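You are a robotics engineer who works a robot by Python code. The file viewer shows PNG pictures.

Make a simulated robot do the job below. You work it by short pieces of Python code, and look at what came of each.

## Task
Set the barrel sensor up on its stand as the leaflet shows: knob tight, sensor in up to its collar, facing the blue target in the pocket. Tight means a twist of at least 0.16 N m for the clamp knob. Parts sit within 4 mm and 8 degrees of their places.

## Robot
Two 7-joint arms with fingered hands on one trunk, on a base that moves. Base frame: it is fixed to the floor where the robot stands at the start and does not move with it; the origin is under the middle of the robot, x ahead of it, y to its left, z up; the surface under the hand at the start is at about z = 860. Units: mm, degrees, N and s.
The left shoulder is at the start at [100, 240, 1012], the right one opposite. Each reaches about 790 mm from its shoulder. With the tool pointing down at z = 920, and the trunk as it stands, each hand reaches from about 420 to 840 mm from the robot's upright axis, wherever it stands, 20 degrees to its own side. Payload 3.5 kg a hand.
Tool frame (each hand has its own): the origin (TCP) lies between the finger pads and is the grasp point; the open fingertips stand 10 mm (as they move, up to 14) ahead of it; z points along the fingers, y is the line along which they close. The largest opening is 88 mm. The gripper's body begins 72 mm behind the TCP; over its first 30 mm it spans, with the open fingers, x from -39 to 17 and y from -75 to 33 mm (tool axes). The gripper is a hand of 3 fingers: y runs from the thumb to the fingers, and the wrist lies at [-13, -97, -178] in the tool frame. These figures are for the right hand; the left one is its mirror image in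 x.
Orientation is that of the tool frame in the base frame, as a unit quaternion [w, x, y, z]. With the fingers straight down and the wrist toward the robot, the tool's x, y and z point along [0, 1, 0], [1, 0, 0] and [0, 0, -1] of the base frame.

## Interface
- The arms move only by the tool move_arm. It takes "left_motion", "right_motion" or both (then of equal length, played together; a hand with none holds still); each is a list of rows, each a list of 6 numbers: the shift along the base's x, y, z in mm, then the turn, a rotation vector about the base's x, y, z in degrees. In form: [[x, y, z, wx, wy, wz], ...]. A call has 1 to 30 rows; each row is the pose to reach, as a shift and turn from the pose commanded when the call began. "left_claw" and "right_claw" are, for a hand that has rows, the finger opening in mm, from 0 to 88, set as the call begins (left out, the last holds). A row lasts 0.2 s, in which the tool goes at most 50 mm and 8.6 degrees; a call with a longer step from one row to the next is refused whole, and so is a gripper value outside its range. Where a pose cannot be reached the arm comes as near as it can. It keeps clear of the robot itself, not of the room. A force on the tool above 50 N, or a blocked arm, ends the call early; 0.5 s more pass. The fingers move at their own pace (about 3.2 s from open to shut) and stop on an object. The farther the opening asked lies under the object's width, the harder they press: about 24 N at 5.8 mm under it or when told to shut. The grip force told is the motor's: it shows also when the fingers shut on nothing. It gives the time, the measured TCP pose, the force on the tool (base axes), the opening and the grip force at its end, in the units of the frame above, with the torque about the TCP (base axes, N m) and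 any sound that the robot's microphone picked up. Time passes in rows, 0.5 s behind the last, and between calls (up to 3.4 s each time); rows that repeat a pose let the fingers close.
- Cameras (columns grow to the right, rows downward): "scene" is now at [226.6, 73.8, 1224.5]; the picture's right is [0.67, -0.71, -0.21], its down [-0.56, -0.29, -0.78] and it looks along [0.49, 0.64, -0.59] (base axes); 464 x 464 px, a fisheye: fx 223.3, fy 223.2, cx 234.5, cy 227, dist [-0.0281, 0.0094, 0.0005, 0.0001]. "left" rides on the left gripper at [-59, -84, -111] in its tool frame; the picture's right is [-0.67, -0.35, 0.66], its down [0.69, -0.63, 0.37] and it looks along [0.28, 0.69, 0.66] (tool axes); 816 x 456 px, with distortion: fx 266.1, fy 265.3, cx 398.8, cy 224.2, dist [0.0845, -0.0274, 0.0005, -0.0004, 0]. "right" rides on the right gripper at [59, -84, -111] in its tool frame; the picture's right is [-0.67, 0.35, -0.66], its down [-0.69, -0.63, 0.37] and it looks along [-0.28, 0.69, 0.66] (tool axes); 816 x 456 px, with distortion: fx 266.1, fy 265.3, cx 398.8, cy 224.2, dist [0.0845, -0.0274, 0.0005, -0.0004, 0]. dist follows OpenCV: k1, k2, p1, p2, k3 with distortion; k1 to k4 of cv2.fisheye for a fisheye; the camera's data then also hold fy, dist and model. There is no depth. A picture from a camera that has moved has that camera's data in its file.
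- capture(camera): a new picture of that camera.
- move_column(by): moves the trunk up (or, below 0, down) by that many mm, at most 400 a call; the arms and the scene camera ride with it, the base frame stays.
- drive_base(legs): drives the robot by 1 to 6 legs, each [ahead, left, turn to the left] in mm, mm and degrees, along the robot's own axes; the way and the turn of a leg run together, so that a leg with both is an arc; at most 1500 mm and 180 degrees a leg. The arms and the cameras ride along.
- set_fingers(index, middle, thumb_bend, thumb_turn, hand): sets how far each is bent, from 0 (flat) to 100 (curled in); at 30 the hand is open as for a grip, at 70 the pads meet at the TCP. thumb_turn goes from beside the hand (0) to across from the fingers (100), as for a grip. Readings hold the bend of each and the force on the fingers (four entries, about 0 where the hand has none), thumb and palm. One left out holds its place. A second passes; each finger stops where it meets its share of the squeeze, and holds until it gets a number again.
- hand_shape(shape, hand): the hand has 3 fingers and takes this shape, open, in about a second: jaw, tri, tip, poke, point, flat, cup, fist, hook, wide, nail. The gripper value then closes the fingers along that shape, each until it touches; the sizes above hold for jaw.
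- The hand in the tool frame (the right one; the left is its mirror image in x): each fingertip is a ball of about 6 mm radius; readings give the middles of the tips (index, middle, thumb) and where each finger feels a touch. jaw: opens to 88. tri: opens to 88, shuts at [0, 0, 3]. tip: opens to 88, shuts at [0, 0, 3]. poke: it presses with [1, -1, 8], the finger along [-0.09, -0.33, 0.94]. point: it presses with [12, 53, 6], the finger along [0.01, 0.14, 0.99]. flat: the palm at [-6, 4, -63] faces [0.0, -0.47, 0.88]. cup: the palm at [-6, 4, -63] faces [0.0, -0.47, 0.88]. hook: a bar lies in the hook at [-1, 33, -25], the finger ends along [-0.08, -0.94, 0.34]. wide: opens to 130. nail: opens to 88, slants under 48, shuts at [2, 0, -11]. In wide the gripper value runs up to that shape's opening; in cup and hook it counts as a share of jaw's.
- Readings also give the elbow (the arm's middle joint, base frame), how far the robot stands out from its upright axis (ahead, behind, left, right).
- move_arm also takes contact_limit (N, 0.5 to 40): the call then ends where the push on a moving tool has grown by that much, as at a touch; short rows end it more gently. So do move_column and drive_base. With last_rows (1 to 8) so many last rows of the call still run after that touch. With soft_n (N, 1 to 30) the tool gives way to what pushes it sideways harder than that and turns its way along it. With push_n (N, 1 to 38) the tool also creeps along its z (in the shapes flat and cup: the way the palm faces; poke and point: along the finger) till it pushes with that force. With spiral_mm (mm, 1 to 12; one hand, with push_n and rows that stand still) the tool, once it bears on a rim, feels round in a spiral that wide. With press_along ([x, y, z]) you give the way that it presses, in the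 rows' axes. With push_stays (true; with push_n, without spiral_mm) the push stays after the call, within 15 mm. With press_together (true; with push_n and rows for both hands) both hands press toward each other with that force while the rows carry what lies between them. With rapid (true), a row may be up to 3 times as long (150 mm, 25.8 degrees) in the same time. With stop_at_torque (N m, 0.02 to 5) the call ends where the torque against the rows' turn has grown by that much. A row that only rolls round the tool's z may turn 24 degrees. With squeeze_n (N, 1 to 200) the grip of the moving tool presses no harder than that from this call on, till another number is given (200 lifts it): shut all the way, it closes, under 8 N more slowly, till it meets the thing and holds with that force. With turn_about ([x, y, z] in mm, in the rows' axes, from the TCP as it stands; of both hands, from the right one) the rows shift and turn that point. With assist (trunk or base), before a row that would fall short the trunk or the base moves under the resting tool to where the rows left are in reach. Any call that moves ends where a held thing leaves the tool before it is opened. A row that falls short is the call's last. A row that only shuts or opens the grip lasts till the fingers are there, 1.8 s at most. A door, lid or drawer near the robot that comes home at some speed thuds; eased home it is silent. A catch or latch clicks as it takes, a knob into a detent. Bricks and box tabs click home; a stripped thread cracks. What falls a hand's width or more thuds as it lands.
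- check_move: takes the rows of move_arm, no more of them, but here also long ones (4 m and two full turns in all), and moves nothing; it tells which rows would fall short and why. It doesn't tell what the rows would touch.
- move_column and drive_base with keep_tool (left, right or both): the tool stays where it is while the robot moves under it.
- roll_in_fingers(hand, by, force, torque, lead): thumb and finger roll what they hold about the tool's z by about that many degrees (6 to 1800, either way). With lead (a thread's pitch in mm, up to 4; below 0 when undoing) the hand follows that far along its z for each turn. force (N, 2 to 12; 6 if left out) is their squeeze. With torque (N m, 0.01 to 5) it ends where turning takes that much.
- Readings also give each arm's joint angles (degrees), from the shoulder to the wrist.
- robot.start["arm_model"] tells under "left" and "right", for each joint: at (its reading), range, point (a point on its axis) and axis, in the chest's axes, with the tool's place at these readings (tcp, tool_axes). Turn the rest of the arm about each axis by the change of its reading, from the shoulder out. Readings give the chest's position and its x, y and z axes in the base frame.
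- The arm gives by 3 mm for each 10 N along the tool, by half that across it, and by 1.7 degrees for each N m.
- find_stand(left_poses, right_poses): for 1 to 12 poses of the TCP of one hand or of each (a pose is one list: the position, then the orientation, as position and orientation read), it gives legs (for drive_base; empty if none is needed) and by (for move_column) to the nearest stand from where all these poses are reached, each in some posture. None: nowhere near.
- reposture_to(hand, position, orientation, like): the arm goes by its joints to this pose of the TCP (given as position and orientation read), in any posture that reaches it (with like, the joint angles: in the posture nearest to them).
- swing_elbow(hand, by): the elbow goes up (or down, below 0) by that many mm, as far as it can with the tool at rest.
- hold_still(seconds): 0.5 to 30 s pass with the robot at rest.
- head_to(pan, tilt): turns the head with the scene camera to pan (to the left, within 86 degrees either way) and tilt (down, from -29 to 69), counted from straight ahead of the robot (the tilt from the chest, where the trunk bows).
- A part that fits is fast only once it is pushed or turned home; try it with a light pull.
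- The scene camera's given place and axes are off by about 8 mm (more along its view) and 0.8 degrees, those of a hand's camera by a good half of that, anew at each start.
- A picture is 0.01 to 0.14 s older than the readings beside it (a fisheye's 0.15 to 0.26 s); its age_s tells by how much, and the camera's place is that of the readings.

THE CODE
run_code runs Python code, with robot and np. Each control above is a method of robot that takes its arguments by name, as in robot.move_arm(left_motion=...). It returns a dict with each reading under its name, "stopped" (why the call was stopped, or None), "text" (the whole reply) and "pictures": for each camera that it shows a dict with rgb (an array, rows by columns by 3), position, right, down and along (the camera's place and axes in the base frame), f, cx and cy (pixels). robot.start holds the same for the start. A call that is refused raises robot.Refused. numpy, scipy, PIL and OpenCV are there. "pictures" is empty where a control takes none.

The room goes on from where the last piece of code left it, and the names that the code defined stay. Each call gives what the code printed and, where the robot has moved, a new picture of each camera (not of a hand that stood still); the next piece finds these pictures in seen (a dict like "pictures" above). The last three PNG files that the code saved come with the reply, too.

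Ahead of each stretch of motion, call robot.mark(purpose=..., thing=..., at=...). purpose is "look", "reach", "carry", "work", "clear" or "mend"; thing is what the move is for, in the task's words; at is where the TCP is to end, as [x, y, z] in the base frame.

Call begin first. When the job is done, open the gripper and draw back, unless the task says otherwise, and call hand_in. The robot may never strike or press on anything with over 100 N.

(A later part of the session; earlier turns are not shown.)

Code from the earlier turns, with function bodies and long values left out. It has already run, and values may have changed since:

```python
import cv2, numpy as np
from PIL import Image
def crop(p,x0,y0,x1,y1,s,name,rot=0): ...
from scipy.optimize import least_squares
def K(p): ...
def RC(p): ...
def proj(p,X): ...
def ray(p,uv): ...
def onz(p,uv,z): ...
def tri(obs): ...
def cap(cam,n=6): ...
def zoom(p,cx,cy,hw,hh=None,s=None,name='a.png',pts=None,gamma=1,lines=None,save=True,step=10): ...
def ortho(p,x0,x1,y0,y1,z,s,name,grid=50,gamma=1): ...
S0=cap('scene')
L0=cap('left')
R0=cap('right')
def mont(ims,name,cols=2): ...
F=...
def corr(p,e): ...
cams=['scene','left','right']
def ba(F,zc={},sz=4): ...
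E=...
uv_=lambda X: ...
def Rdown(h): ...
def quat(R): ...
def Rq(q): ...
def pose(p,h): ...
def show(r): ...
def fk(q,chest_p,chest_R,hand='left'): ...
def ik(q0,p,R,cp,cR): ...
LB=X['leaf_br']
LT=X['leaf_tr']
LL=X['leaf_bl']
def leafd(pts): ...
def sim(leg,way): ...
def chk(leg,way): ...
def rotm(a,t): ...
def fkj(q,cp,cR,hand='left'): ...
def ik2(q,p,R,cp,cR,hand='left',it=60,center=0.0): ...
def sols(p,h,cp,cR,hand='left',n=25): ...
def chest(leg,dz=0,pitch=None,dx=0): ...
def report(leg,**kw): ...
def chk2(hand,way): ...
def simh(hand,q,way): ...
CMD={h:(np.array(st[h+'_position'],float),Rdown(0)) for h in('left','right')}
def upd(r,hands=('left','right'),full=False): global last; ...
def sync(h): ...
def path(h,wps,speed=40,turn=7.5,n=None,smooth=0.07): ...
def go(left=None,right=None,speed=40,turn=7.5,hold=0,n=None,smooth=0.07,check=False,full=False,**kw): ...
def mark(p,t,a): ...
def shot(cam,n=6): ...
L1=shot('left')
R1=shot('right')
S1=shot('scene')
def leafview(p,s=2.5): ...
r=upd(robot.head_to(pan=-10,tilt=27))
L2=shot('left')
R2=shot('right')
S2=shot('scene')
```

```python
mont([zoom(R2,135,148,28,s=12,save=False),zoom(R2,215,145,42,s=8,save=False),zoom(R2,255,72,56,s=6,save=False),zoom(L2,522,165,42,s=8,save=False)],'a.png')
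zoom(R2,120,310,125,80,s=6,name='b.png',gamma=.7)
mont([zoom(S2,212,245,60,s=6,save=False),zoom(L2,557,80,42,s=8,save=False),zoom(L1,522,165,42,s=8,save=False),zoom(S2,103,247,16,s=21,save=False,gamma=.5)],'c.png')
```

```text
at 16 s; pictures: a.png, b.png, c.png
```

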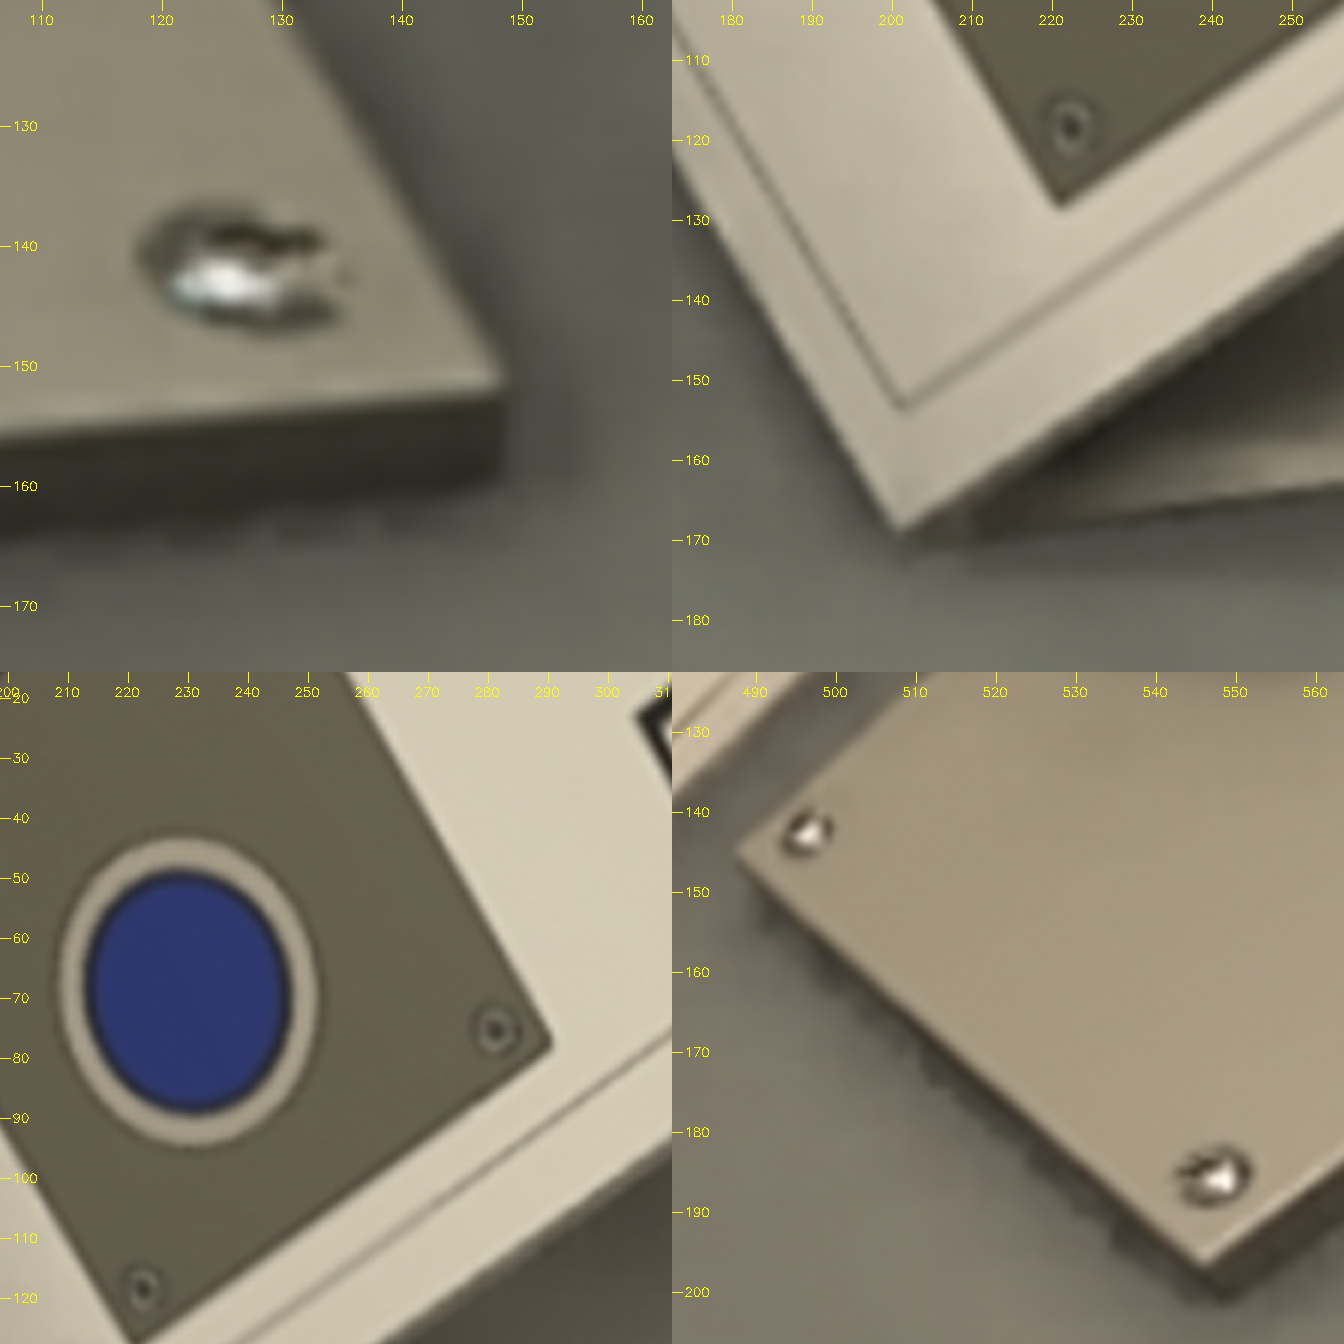

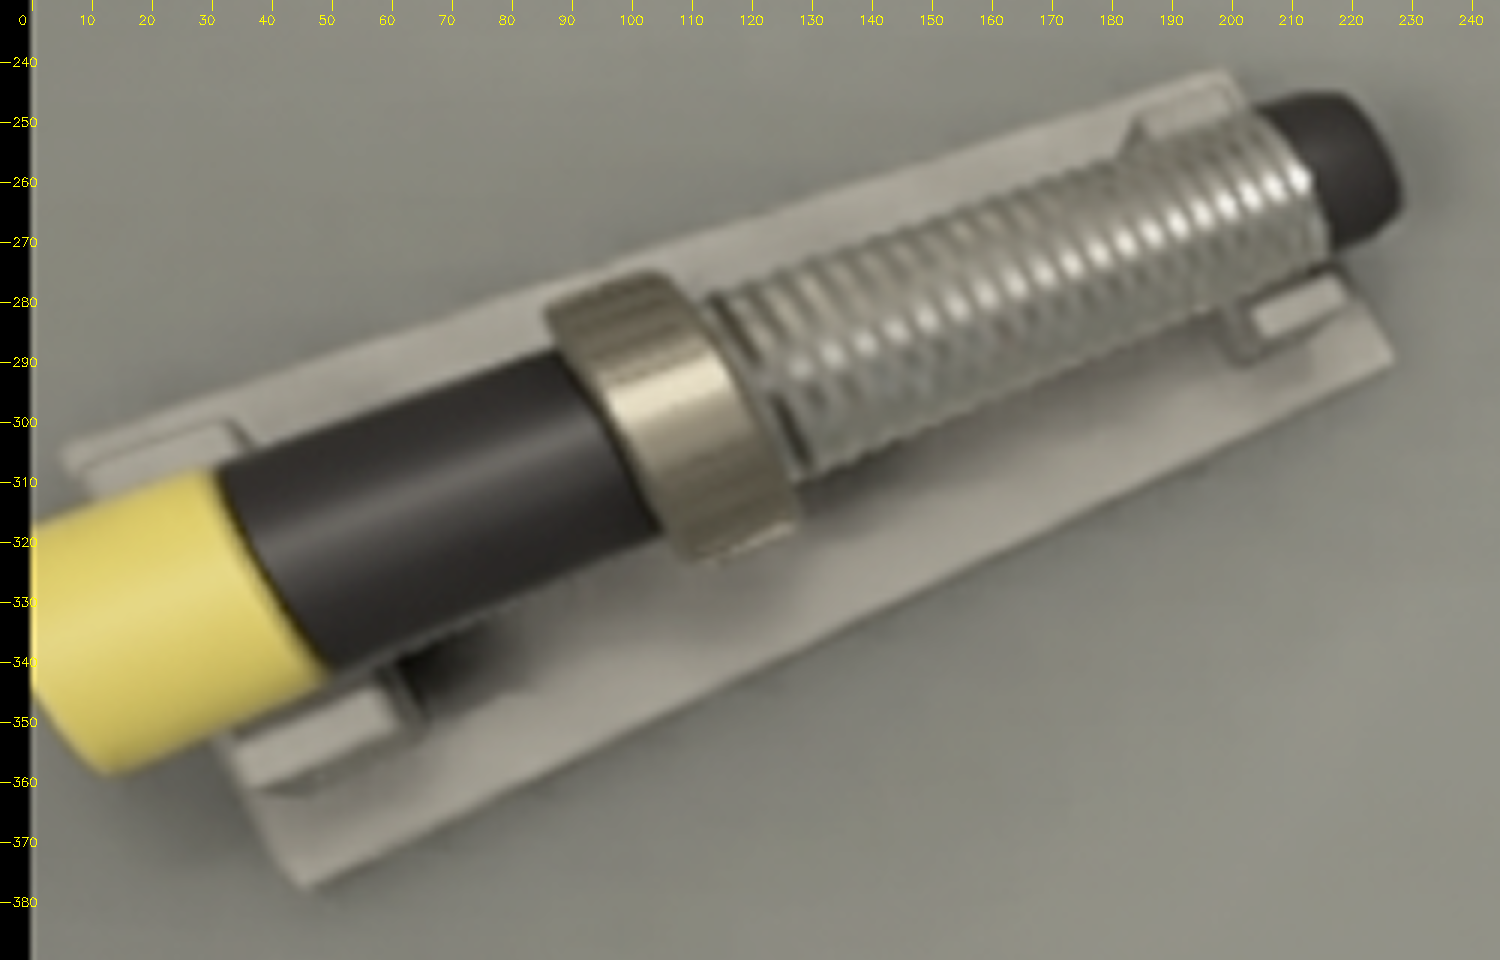

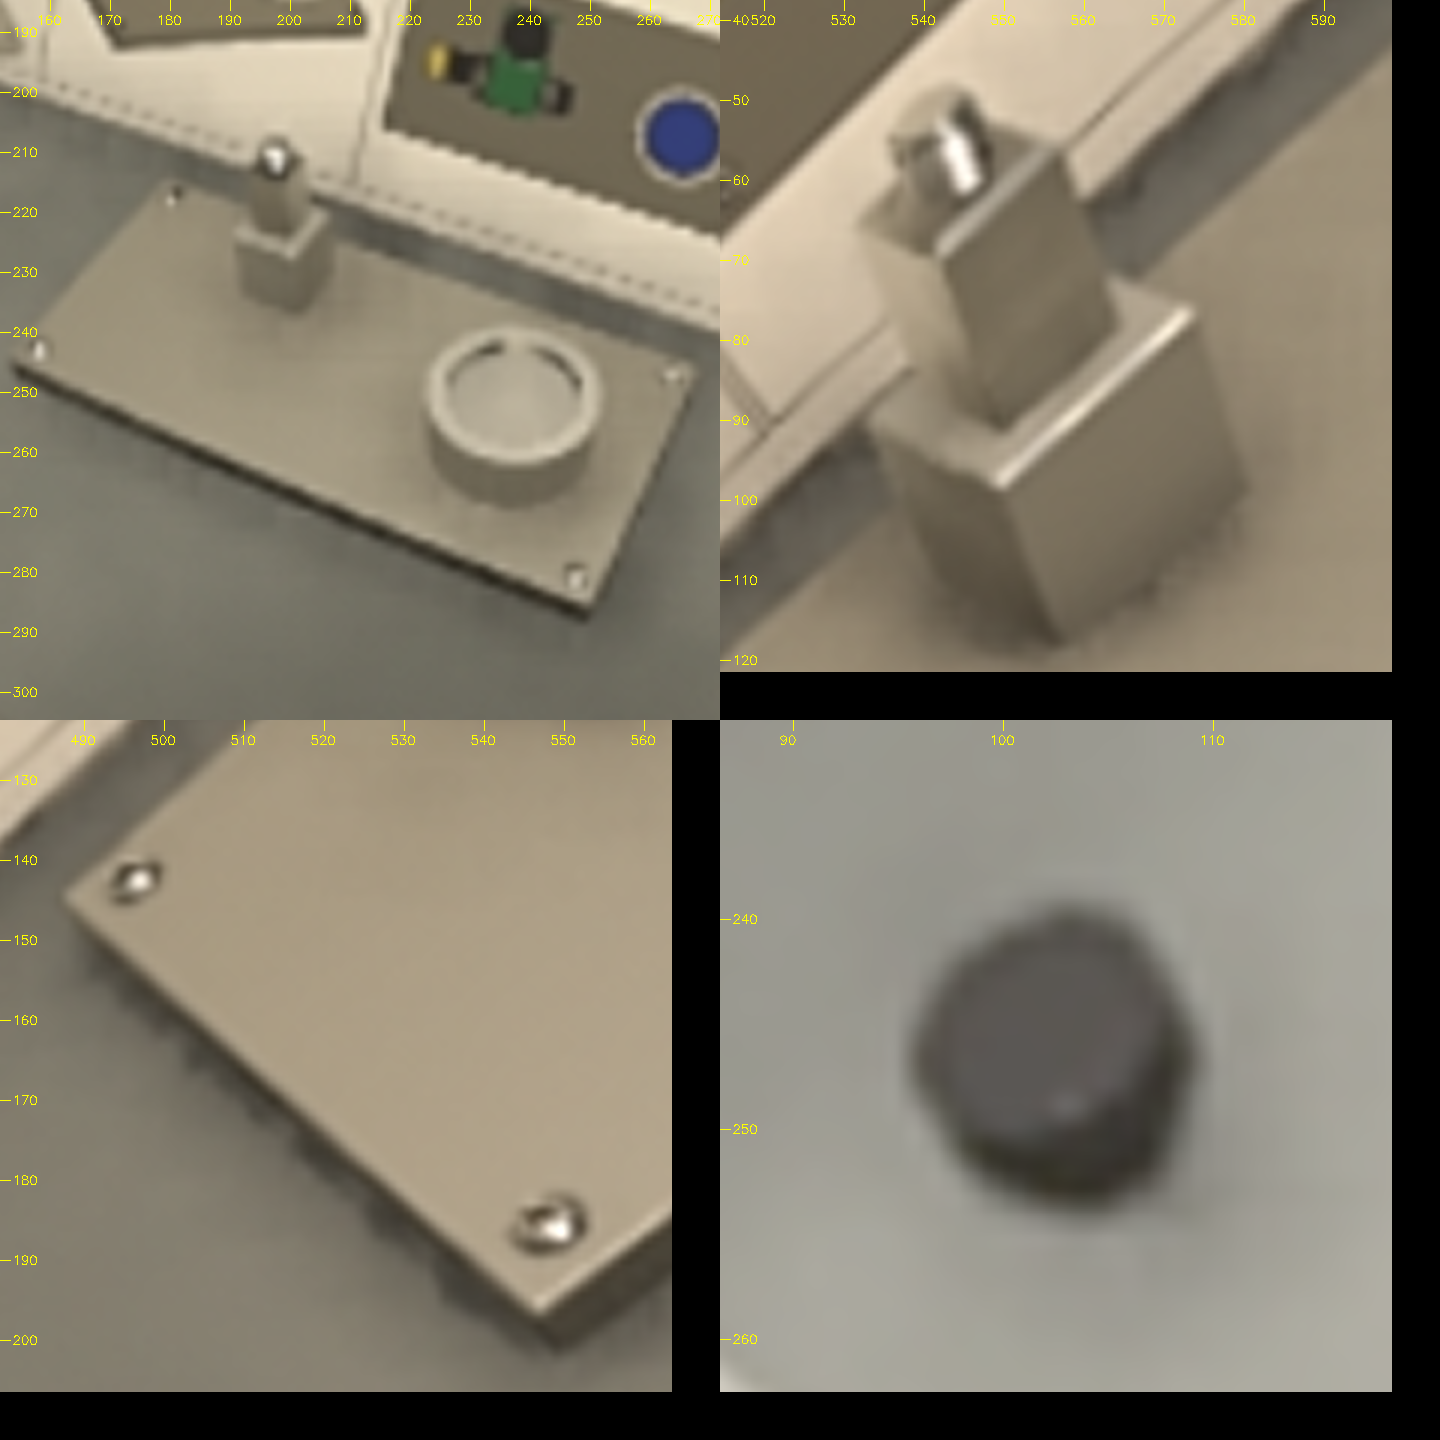

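```python
for n,p in dict(S0=S0,L0=L0,R0=R0,S1=S1,L1=L1,R1=R1,S2=S2,L2=L2,R2=R2).items(): p['name']=n
def add(k,*o): F.setdefault(k,[]).extend(o)
add('screw_fr',(R2,(127,141.8)),(S2,(263.6,247.2)))
add('screw_nr',(S2,(247.6,281)))
add('screw_nl',(L2,(547.3,185.5)),(L1,(548,185.7)),(S2,(158,243.3)))
add('screw_fl',(L2,(496.4,142.7)),(L1,(496.4,142.8)),(S2,(180.8,217.2)))
add('pl_fr',(R2,(149.2,151.6)),(R0,(72.8,138.7)),(L0,(548.6,218.8)))
add('pl_fl',(L2,(487,144.8)),(L1,(487.2,144.6)),(L0,(460,344)))
add('pl_nl',(L2,(546.2,197.2)),(L1,(547,197.2)),(L0,(525.3,414.6)))
add('leaf_br',(R2,(200.8,169.2)))
add('leaf_pl_br',(R2,(221,129)))
add('leaf_blue',(R2,(230,69.3)),(S2,(265.3,207.5)))
add('cr_nl',(R2,(4,305)));add('cr_nr',(R2,(45,378.3)));add('cr_fl',(R2,(199,240.5)))
add('cr_fr',(R2,(227.5,289.5)),(R0,(179,190)))
add('sh_nr',(L2,(574,76)),(L1,(575,75.2)),(S2,(200.2,227.8)))
add('sh_nl',(L2,(549.4,98.8)),(L1,(550,98.5)),(L0,(497.7,328.2)))
add('po_bnl',(L2,(550.3,91.5)),(L1,(551,91)),(L0,(496.3,322)))
add('po_bnr',(L2,(564.6,78.7)),(L1,(565.4,78)),(L0,(502.7,312.5)))
add('stud',(L2,(541,53.2)),(L1,(541.2,52.3)))
add('g_tfl',(R1,(306,31.5)));add('g_tnl',(R1,(294.7,41)));add('g_tnr',(R1,(338,82)));add('g_tfr',(R1,(346,71.2)));add('g_bnl',(R1,(285.7,59.8)));add('g_bnr',(R1,(327.5,97.2)));add('g_hole',(R1,(332.7,66.6)));add('g_bore',(R1,(302.2,61.5)))
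add('knob',(L1,(492,315.7)),(S2,(101.8,244.7)),(S0,(134.8,264.5)))
F['leaf_pl_br']=[o for o in F['leaf_pl_br'] if o[0] is not L0]
def ba2(F,levels=()):
    keys=list(F); X0=np.array([tri(F[k])[0] for k in keys]); pics={}
    for i,k in enumerate(keys):
        for p,uv in F[k]: pics.setdefault(p['name'],[p,[],[]]);pics[p['name']][1].append(i);pics[p['name']][2].append(uv)
    names=list(pics);n=18+6*len(names)
    def res(v):
        E={c:v[6*i:6*i+6] for i,c in enumerate(cams)}; D=v[18:n].reshape(-1,6); X=v[n:].reshape(-1,3); r=[]
        for nm,d in zip(names,D):
            p,ii,uv=pics[nm]; r.append(((proj(corr(p,E[p['cam']]+d),X[ii])-uv)/0.35).ravel()); r.append(d/[.4,.4,.4,.08,.08,.08])
        for lv in levels:
            z=X[[keys.index(k) for k in lv],2]; r.append((z-z.mean())/.4)
        r+=[E['scene']/[4,4,7,.46,.46,.46],E['left']/[2.4,2.4,4,.28,.28,.28],E['right']/[2.4,2.4,4,.28,.28,.28]]
        return np.concatenate(r)
    s=least_squares(res,np.r_[np.zeros(n),X0.ravel()],loss='soft_l1',f_scale=2)
    sd=np.sqrt(np.diag(np.linalg.inv(s.jac.T@s.jac)))
    E={c:s.x[6*i:6*i+6] for i,c in enumerate(cams)};D=dict(zip(names,s.x[18:n].reshape(-1,6)));X=dict(zip(keys,s.x[n:].reshape(-1,3)))
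    for i,c in enumerate(cams): print(c,E[c],sd[6*i:6*i+6])
    print(s.cost,D)
    for i,k in enumerate(keys): print(k,X[k],sd[n+3*i:n+3*i+3],{p['name']:float(np.linalg.norm(proj(corr(p,E[p['cam']]+D[p['name']]),X[k])-uv).round(1)) for p,uv in F[k]})
    return E,D,X
LV=[['screw_fr','screw_nr','screw_nl','screw_fl'],['pl_fr','pl_fl','pl_nl'],['g_tfl','g_tnl','g_tnr','g_tfr','g_hole'],['cr_nl','cr_nr','cr_fl','cr_fr'],['sh_nr','sh_nl','po_bnl','po_bnr']]
E,D,X=ba2(F,LV)
```

```text
scene [ 3.19  1.31  5.01 -0.3  -0.62  0.55] [1.75 2.23 1.81 0.25 0.22 0.16]
left [ 0.02 -0.63 -2.23 -0.35  0.18 -0.22] [1.7  1.35 1.8  0.17 0.2  0.15]
right [ 1.69  2.36  0.52 -0.37  0.06 -0.04] [1.68 1.58 2.02 0.2  0.18 0.18]
46.47503026676107 {'L0': array([-0.01,  0.12, -0.14, -0.02, -0.  ,  0.  ]), 'R0': array([-0.09,  0.08, -0.  , -0.01, -0.04, -0.05]), 'R1': array([ 0.15,  0.03,  0.07, -0.02,  0.04,  0.02]), 'S0': array([ 0.04,  0.1 ,  0.1 , -0.02,  0.02,  0.03]), 'R2': array([-0.01, -0.06, -0.06,  0.01,  0.01,  0.02]), 'S2': array([-0.01, -0.09, -0.09,  0.02, -0.04, -0.02]), 'L2': array([ 0.05, -0.16,  0.1 , -0.  ,  0.02, -0.04]), 'L1': array([-0.04,  0.02,  0.02,  0.01,  0.  ,  0.02])}
g_tfl [754.39 240.37 892.61] [2.27 1.86 2.28] {'L0': 0.1, 'R0': 0.0, 'R1': 0.1}
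g_tnl [729.39 226.3  892.06] [2.18 1.8  2.27] {'L0': 0.2, 'R0': 0.7, 'R1': 0.4}
g_tnr [757.23 178.78 892.29] [2.29 1.86 2.29] {'L0': 0.1, 'R0': 0.1, 'R1': 0.2}
g_tfr [782.26 193.24 892.49] [2.39 1.92 2.3 ] {'L0': 0.0, 'R0': 0.2, 'R1': 0.1}
g_bnl [729.58 225.75 866.62] [2.2  1.82 2.33] {'L0': 0.3, 'R0': 0.3, 'R1': 0.4}
g_bnr [758.54 179.4  865.02] [2.36 1.88 2.39] {'L0': 0.1, 'R0': 0.0, 'R1': 0.1}
g_hole [762.97 197.66 892.81] [2.31 1.87 2.29] {'L0': 0.2, 'R0': 0.1, 'S0': 0.2, 'R1': 0.3}
g_bore [736.9  213.41 879.19] [2.23 1.82 2.31] {'L0': 0.3, 'R0': 0.5, 'S0': 0.3, 'R1': 0.2}
cr_nl [440.63 242.72 867.97] [1.55 1.22 2.14] {'L0': 0.4, 'R0': 0.5, 'S0': 0.2, 'R2': 0.2}
cr_fl [516.44 265.84 868.07] [1.71 1.34 2.16] {'L0': 0.5, 'R0': 0.2, 'R2': 0.3}
cr_nr [452.17 205.17 868.3 ] [1.6  1.24 2.15] {'L0': 0.2, 'R0': 0.3, 'S0': 0.3, 'R2': 0.0}
leaf_br [524.85 322.09 868.58] [1.72 1.41 2.24] {'L0': 0.4, 'R0': 1.1, 'S0': 0.1, 'R2': 0.4}
screw_fr [487.93 333.49 875.7 ] [1.63 1.32 2.1 ] {'L0': 0.2, 'R0': 0.2, 'S0': 0.2, 'R2': 0.2, 'S2': 0.2}
screw_nr [407.81 308.99 875.56] [1.5  1.22 2.12] {'L0': 0.2, 'S0': 0.2, 'S2': 0.3}
screw_nl [352.31 494.32 875.67] [1.55 1.43 2.11] {'L0': 0.2, 'S0': 0.0, 'L2': 0.1, 'L1': 0.2, 'S2': 0.3}
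screw_fl [432.31 518.38 875.75] [1.77 1.54 2.13] {'L0': 0.1, 'S0': 0.3, 'L2': 0.1, 'L1': 0.1, 'S2': 0.5}
leaf_tr [ 666.24  363.42 1129.22] [2.71 1.69 2.09] {'L0': 0.1, 'S0': 0.2}
leaf_bl [403.63 717.65 875.42] [2.33 4.57 4.56] {'L0': 0.1, 'S0': 0.4}
pocket [431.45 354.55 897.46] [1.61 1.29 2.36] {'L0': 0.1, 'S0': 0.3}
sh_nr [423.9  439.04 904.32] [1.62 1.35 2.07] {'L0': 0.2, 'S0': 0.9, 'L2': 0.1, 'L1': 0.0, 'S2': 0.8}
stud [431.69 453.87 939.13] [1.67 1.38 2.04] {'L0': 0.8, 'S0': 0.6, 'L2': 0.4, 'L1': 0.1}
leaf_blue [540.72 373.25 921.5 ] [1.79 1.45 2.1 ] {'L0': 0.3, 'S0': 0.3, 'R0': 0.3, 'R2': 0.3, 'S2': 0.2}
leaf_pl_br [534.55 340.05 896.99] [1.81 1.61 2.41] {'S0': 0.2, 'R0': 0.1, 'R2': 0.0}
pl_fr [497.55 328.21 875.02] [1.65 1.34 2.14] {'R2': 0.4, 'R0': 0.6, 'L0': 0.1}
pl_fl [438.08 528.03 875.  ] [1.83 1.57 2.16] {'L2': 0.2, 'L1': 0.1, 'L0': 0.2}
pl_nl [342.4  499.21 874.81] [1.55 1.44 2.16] {'L2': 0.4, 'L1': 0.2, 'L0': 0.2}
cr_fr [527.81 228.38 868.08] [1.75 1.36 2.18] {'R2': 0.1, 'R0': 0.2}
sh_nl [416.77 461.51 904.24] [1.64 1.39 2.09] {'L2': 0.1, 'L1': 0.2, 'L0': 0.2}
po_bnl [423.35 458.16 904.7 ] [1.66 1.39 2.09] {'L2': 0.2, 'L1': 0.1, 'L0': 0.3}
po_bnr [427.45 445.09 904.52] [1.64 1.37 2.08] {'L2': 0.1, 'L1': 0.0, 'L0': 0.1}
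knob [254.81 573.89 885.22] [1.58 1.88 2.65] {'L1': 0.2, 'S2': 0.5, 'S0': 0.3}
at 16 s; pictures: none, as the robot has not moved
```

```python
mark('reach','green clamp',(760.5,202,881))
w=[((735,200,955),31),((760.5,202,922),30.5)]
if go(right=w,check=True):
    r=go(right=w,right_claw=55)
    R3=shot('right');R3['name']='R3'
    zoom(R3,345,280,75,s=8,name='a.png',gamma=.6,pts=None)
    print({k:proj(corr(R3,E['right']),X[k]) for k in X if k.startswith('g_')})
```

```text
every row is in reach
right fingertips at the last pose, as now bent (base frame): [[798.0, 230.0, 922.0], [806.0, 218.0, 921.0], [715.0, 176.0, 923.0]]
t 18.6 stopped None
right [760.0, 199.3, 925.5] h 30.4 z [0.005, -0.003, -1.0] F [0.7, -0.2, -0.4] T [0.02, 0.02, 0.01] open 55.5 grip 0.1 ff [0.0, 0.1, 0.0, 0.0, 0.1, 0.0] q [125.0, 99.0, -106.0, 103.0, 97.0, -70.0, 74.0] elbow [579.5, -129.3, 1128.4]
{"right joints allow a turn about the tool's z of": [100.0, -100.0]}
{'g_tfl': array([325.37, 223.79]), 'g_tnl': array([296.  , 256.07]), 'g_tnr': array([365.89, 313.95]), 'g_tfr': array([384.43, 277.58]), 'g_bnl': array([279.18, 268.55]), 'g_bnr': array([343.75, 317.98]), 'g_hole': array([361.65, 281.64]), 'g_bore': array([306.46, 278.17])}
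at 19 s; pictures: scene, right, a.png
```

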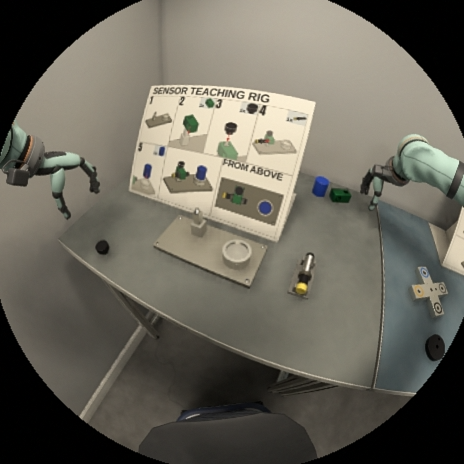

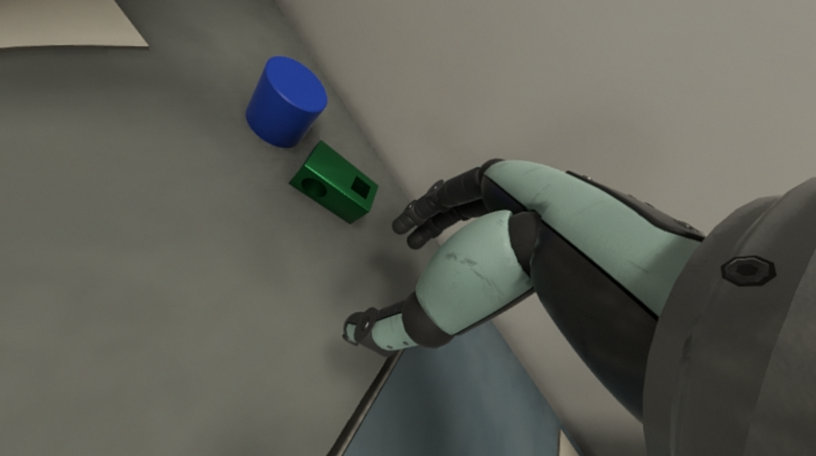

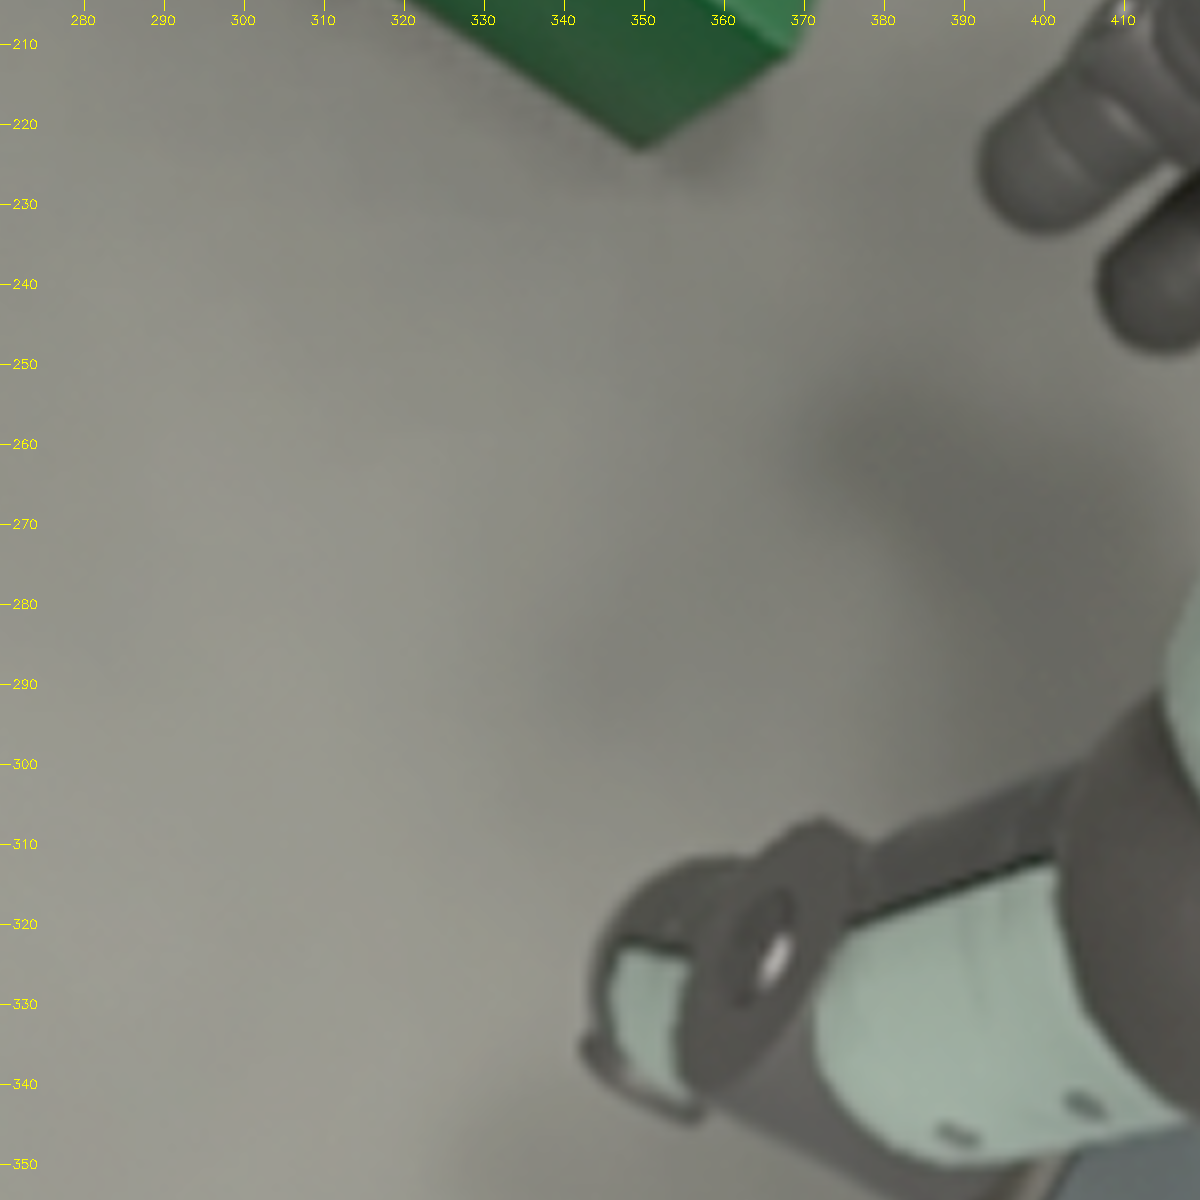

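```python
print(r['text'])
sv=CMD['right'];CMD['right']=(np.array([577.8,205.5,977.9]),Rdown(39.2));print(path('right',w));CMD['right']=sv
S3=shot('scene');S3['name']='S3'
mont([zoom(R3,334,182,48,s=7,save=False,gamma=.6),zoom(R3,287,101,48,s=7,save=False,gamma=.6),zoom(S3,335,195,28,s=12,save=False,gamma=.6),zoom(S2,335,195,28,s=12,save=False,gamma=.6)],'a.png')
```

```text
t: 18.6
left_position: [258.9, 573.8, 1002.1]
left_orientation: [0.003, 0.573, 0.82, 0.001]
left_force: [-0.6, 1.0, 1.1]
left_torque: [-0.01, -0.04, 0.02]
left_opening: 63.2
left_grip_force: 0.1
left_shape: jaw
left_bend: [43.0, 43.0, 41.0, 99.0]
left_finger forces: [0.0, 0.0, 0.0, 0.0, 0.1, 0.1]
left_fingertips: [[-5.4, 35.8, 4.4], [9.5, 35.3, 2.4], [0.4, -36.9, 3.5]]
left_joint angles: [-14.7, 142.7, 42.7, 102.4, 138.6, -48.2, 24.1]
left_elbow: [-112.0, 467.5, 1219.4]
right_position: [760.0, 199.3, 925.5]
right_orientation: [0.003, 0.497, 0.868, 0.0]
right_force: [0.7, -0.2, -0.4]
right_torque: [0.02, 0.02, 0.01]
right_opening: 55.5
right_grip_force: 0.1
right_shape: jaw
right_bend: [45.0, 45.0, 45.0, 99.0]
right_finger forces: [0.0, 0.1, 0.0, 0.0, 0.1, 0.0]
right_fingertips: [[4.7, 34.0, 3.7], [-8.6, 33.4, 2.9], [0.3, -34.2, 1.6]]
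right_joint angles: [124.6, 99.2, -105.9, 103.0, 96.7, -69.7, 74.0]
right_elbow: [579.5, -129.3, 1128.4]
right joints allow a turn about the tool's z of: [100.0, -100.0]
trunk travel left (down, up): [-111.0, 344.0]
robot x, y, heading: [55.6, 20.8, 50.0]
stands out: [644.0, 264.0, 488.0, 576.0]
chest position: [95.4, 73.3, 1021.3]
chest axes: [[0.6096, 0.7301, -0.3087], [-0.7675, 0.6411, 0.0005], [0.1983, 0.2366, 0.9512]]
head pan, tilt: [-9.9, 26.9]
[[ 15.27  -0.53  -2.22   0.     0.    -0.8 ]
 [ 42.75  -1.5   -6.23   0.     0.    -2.23]
 [ 73.29  -2.56 -10.68   0.     0.    -3.82]
 [103.83  -3.63 -15.12   0.     0.    -5.42]
 [134.25  -4.68 -19.76   0.     0.    -7.  ]
 [160.99  -4.92 -30.7    0.     0.    -8.19]
 [176.07  -4.01 -47.4    0.     0.    -8.57]
 [182.7   -3.5  -55.9    0.     0.    -8.7 ]]
at 19 s; pictures: a.png
```

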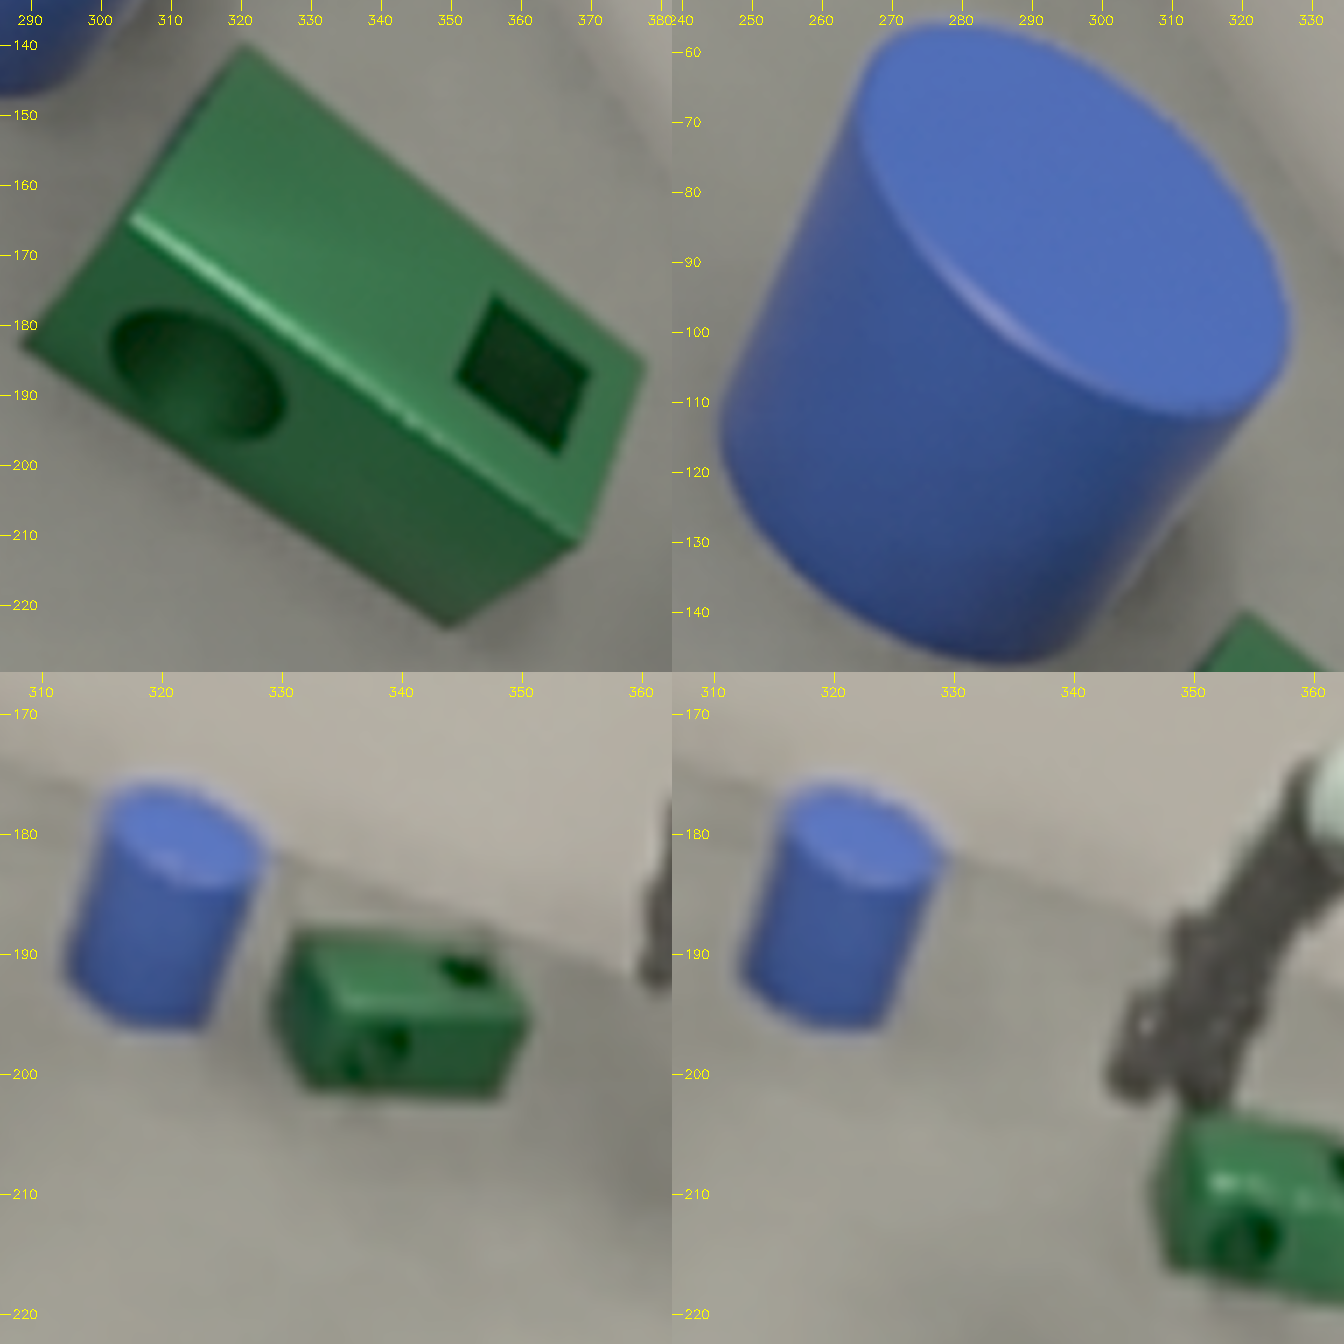

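```python
def cc(p): return corr(p,E[p['cam']]+D.get(p.get('name'),0))
q=cc(R3)
for k,uv,z in [('tfl',(320.3,139),892.4),('tnl',(303.5,164.8),892.4),('tnr',(368.8,211.4),892.4),('tfr',(378.3,185.6),892.4),('bnl',(287.8,182.6),866),('bnr',(349.6,223.8),866),('h1',(356.4,175.2),892.4),('h2',(370.3,187),892.4),('h3',(365.2,199),892.4),('h4',(350.4,187.5),892.4)]:
    print(k,onz(q,uv,z))
print('tips',proj(q,R3['tcp']+R3['tips']@R3['R'].T),proj(R3,R3['tcp']+R3['tips']@R3['R'].T))
print(tri([(q,(360.6,187.1)),(cc(S3),(345.3,191.5))]))
print('target top',tri([(q,(296.3,84.3)),(cc(S3),(321.8,180.2)),(cc(R0),(250.5,62))]))
print([ (R3['R'].T@(R3['position']-R3['tcp'])),(R2['R'].T@(R2['position']-R2['tcp'])),(R1['R'].T@(R1['position']-R1['tcp'])),(L1['R'].T@(L1['position']-L1['tcp'])),(L2['R'].T@(L2['position']-L2['tcp']))])
```

```text
tfl [778.05 302.03 892.4 ]
tnl [756.56 282.11 892.4 ]
tnr [793.53 242.13 892.4 ]
tfr [814.69 261.46 892.4 ]
bnl [757.   282.67 866.  ]
bnr [793.6  242.36 866.  ]
h1 [796.64 272.07 892.4 ]
h2 [805.46 261.16 892.4 ]
h3 [795.19 252.16 892.4 ]
h4 [786.06 262.75 892.4 ]
tips [[401.16 225.46]
 [415.12 239.34]
 [360.22 323.66]] [[404.02 230.8 ]
 [417.92 244.6 ]
 [364.22 330.43]]
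(array([799.95, 264.85, 889.06]), [array([ 0.2, -1.8]), array([0.2, 0.4])])
target top (array([768.79, 335.16, 904.87]), [array([ 1.2, -1.7]), array([0. , 0.3]), array([-0.1,  0.4])])
[array([  59.27,  -84.44, -109.96]), array([  59.04,  -85.27, -111.1 ]), array([  60.42,  -85.01, -110.26]), array([ -60.48,  -83.97, -110.79]), array([ -61.52,  -84.74, -111.6 ])]
at 19 s; pictures: none, as the robot has not moved
```

```python
mark('reach','green clamp',(792.4,265,881))
w=[((792.4,265,920),42.5),((792.4,265,881),42.5)]
CMD['right']=(np.array([760.2,200,924.8]),Rdown(30.4))
print(path('right',w,speed=22))
if go(right=w,speed=22,check=True):
    r=go(right=w,speed=22)
    R4=shot('right');R4['name']='R4'
def boxl(c,R,lo,hi):
    x0,y0,z0=lo;x1,y1,z1=hi
    L=[[(x0,y0,z),(x1,y0,z),(x1,y1,z),(x0,y1,z),(x0,y0,z)] for z in(z0,z1)]+[[(x,y,z0),(x,y,z1)] for x in(x0,x1) for y in(y0,y1)]
    return [np.array(c)+np.array(l)@R.T for l in L]
def blockl(c,R): # c: hole centre at mid height, R: x toward bore, z down
    return boxl(c,R,(-13.3,-14.6,-13.2),(41.4,14.6,13.2))+boxl(c,R,(-7,-7,-13.2),(7,7,-13.2))[:1]
zoom(cc(R4),345,270,70,s=8,name='a.png',gamma=.6,lines=blockl((795.4,261.7,879.2),Rdown(42.5)))
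```

```text
[[  3.81   7.68  -0.57   0.     0.     1.43]
 [ 10.66  21.51  -1.59   0.     0.     4.  ]
 [ 18.27  36.88  -2.72   0.     0.     6.86]
 [ 25.83  52.15  -3.96   0.     0.     9.71]
 [ 31.37  63.32  -9.47   0.     0.    11.79]
 [ 32.19  64.99 -24.91   0.     0.    12.1 ]
 [ 32.2   65.   -37.79   0.     0.    12.1 ]
 [ 32.2   65.   -43.8    0.     0.    12.1 ]]
every row is in reach
right fingertips at the last pose, as now bent (base frame): [[812.0, 293.0, 877.0], [821.0, 282.0, 878.0], [766.0, 243.0, 879.0]]
t 20.7 stopped None
right [791.3, 266.0, 880.6] h 42.2 z [-0.001, -0.002, -1.0] F [-0.7, 0.6, 0.5] T [-0.01, 0.0, -0.02] open 55.5 grip 0.0 ff [0.0, 0.1, 0.1, 0.0, 0.0, 0.0] q [117.0, 86.0, -107.0, 86.0, 101.0, -52.0, 52.0] elbow [597.4, -62.0, 1118.9]
{"right joints allow a turn about the tool's z of": [110.0, -80.0]}
at 21 s; pictures: scene, right, a.png
```

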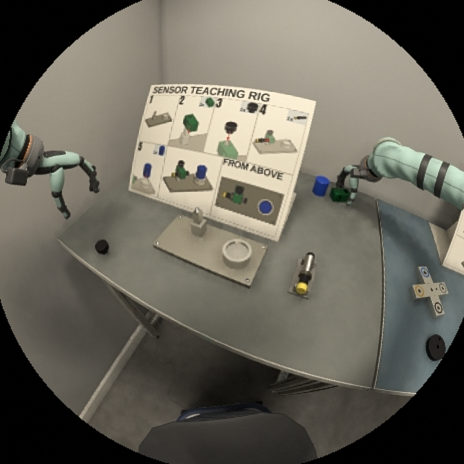

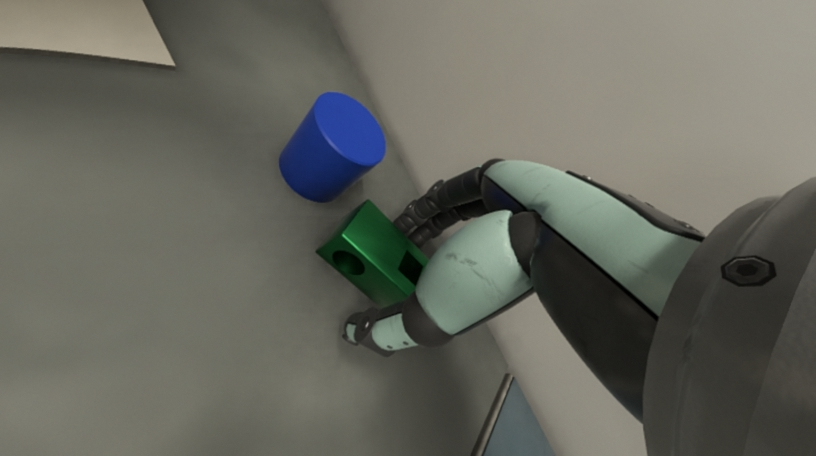

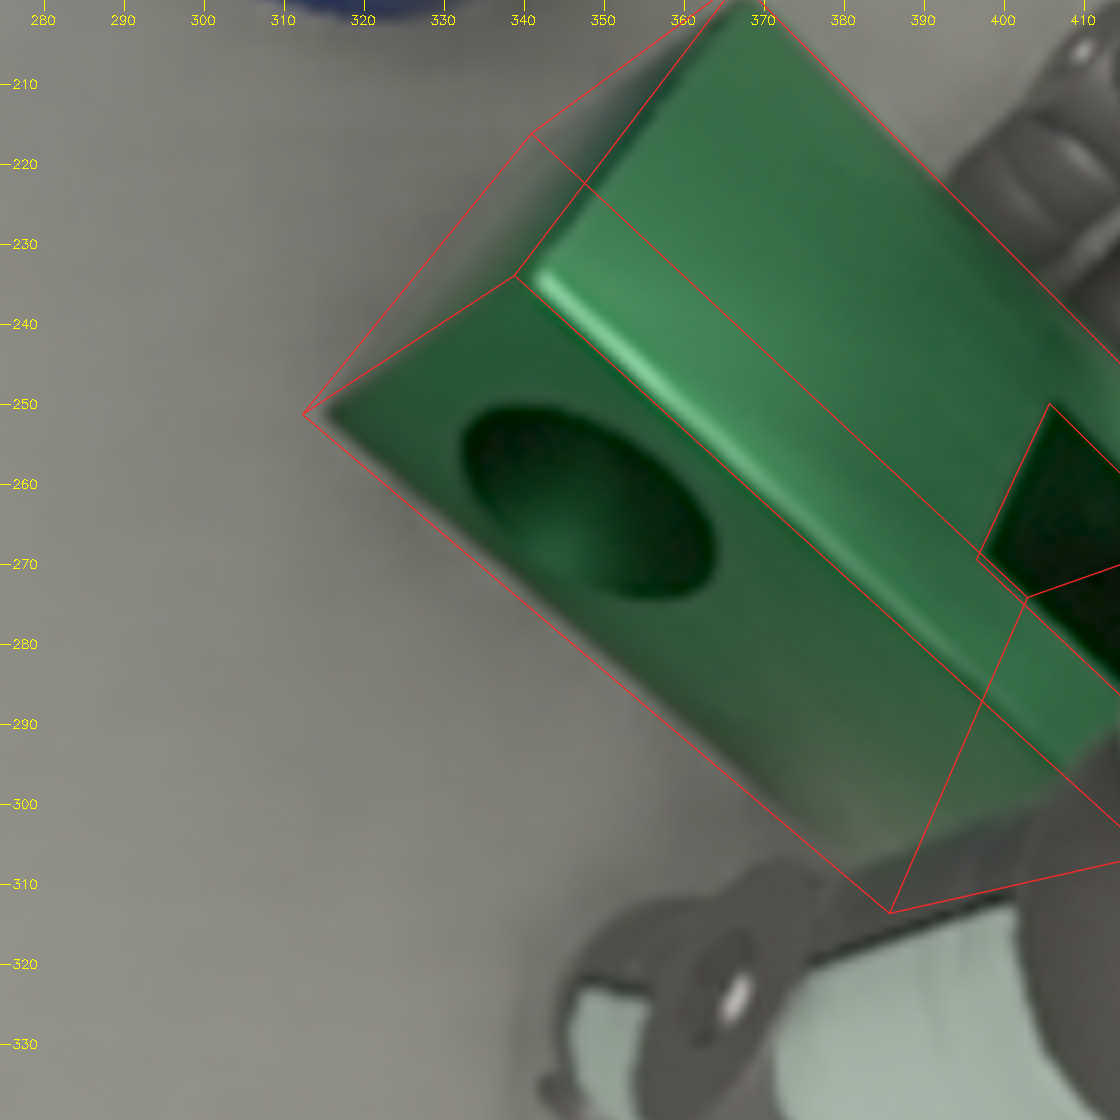

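```python
def grip(h,v,**kw):
    r=robot.move_arm(**{h+'_motion':[[0]*6],h+'_claw':v},**kw); upd(r,[h]); print(r[h+'_fingertips']); return r
r=grip('right',0)
R5=shot('right');R5['name']='R5'
zoom(cc(R5),375,260,70,s=8,name='a.png',gamma=.6,lines=blockl((795.4,261.7,879.2),Rdown(42.5)))
```

```text
t 22.8 stopped None
right [791.3, 265.8, 880.6] h 42.1 z [-0.001, -0.002, -1.0] F [0.5, 0.2, 0.5] T [0.0, 0.0, 0.0] open 20.6 grip 23.9 ff [15.2, 7.9, 0.0, 0.1, 22.9, 0.0] q [117.0, 86.0, -107.0, 86.0, 101.0, -52.0, 52.0] elbow [597.4, -62.0, 1118.9]
{'left_mean force': [-0.11, -0.03, -0.13], 'right_mean force': [0.06, 0.01, 0.04], 'right_touch': [[5.8, 15.2, 4.8], [-9.4, 12.9, 2.7], [-0.7, -16.1, 2.5]], "right joints allow a turn about the tool's z of": [110.0, -80.0]}
[[4.7, 16.5, 4.2], [-10.1, 17.8, 3.5], [1.8, -18.4, 1.9]]
at 23 s; pictures: scene, right, a.png
```

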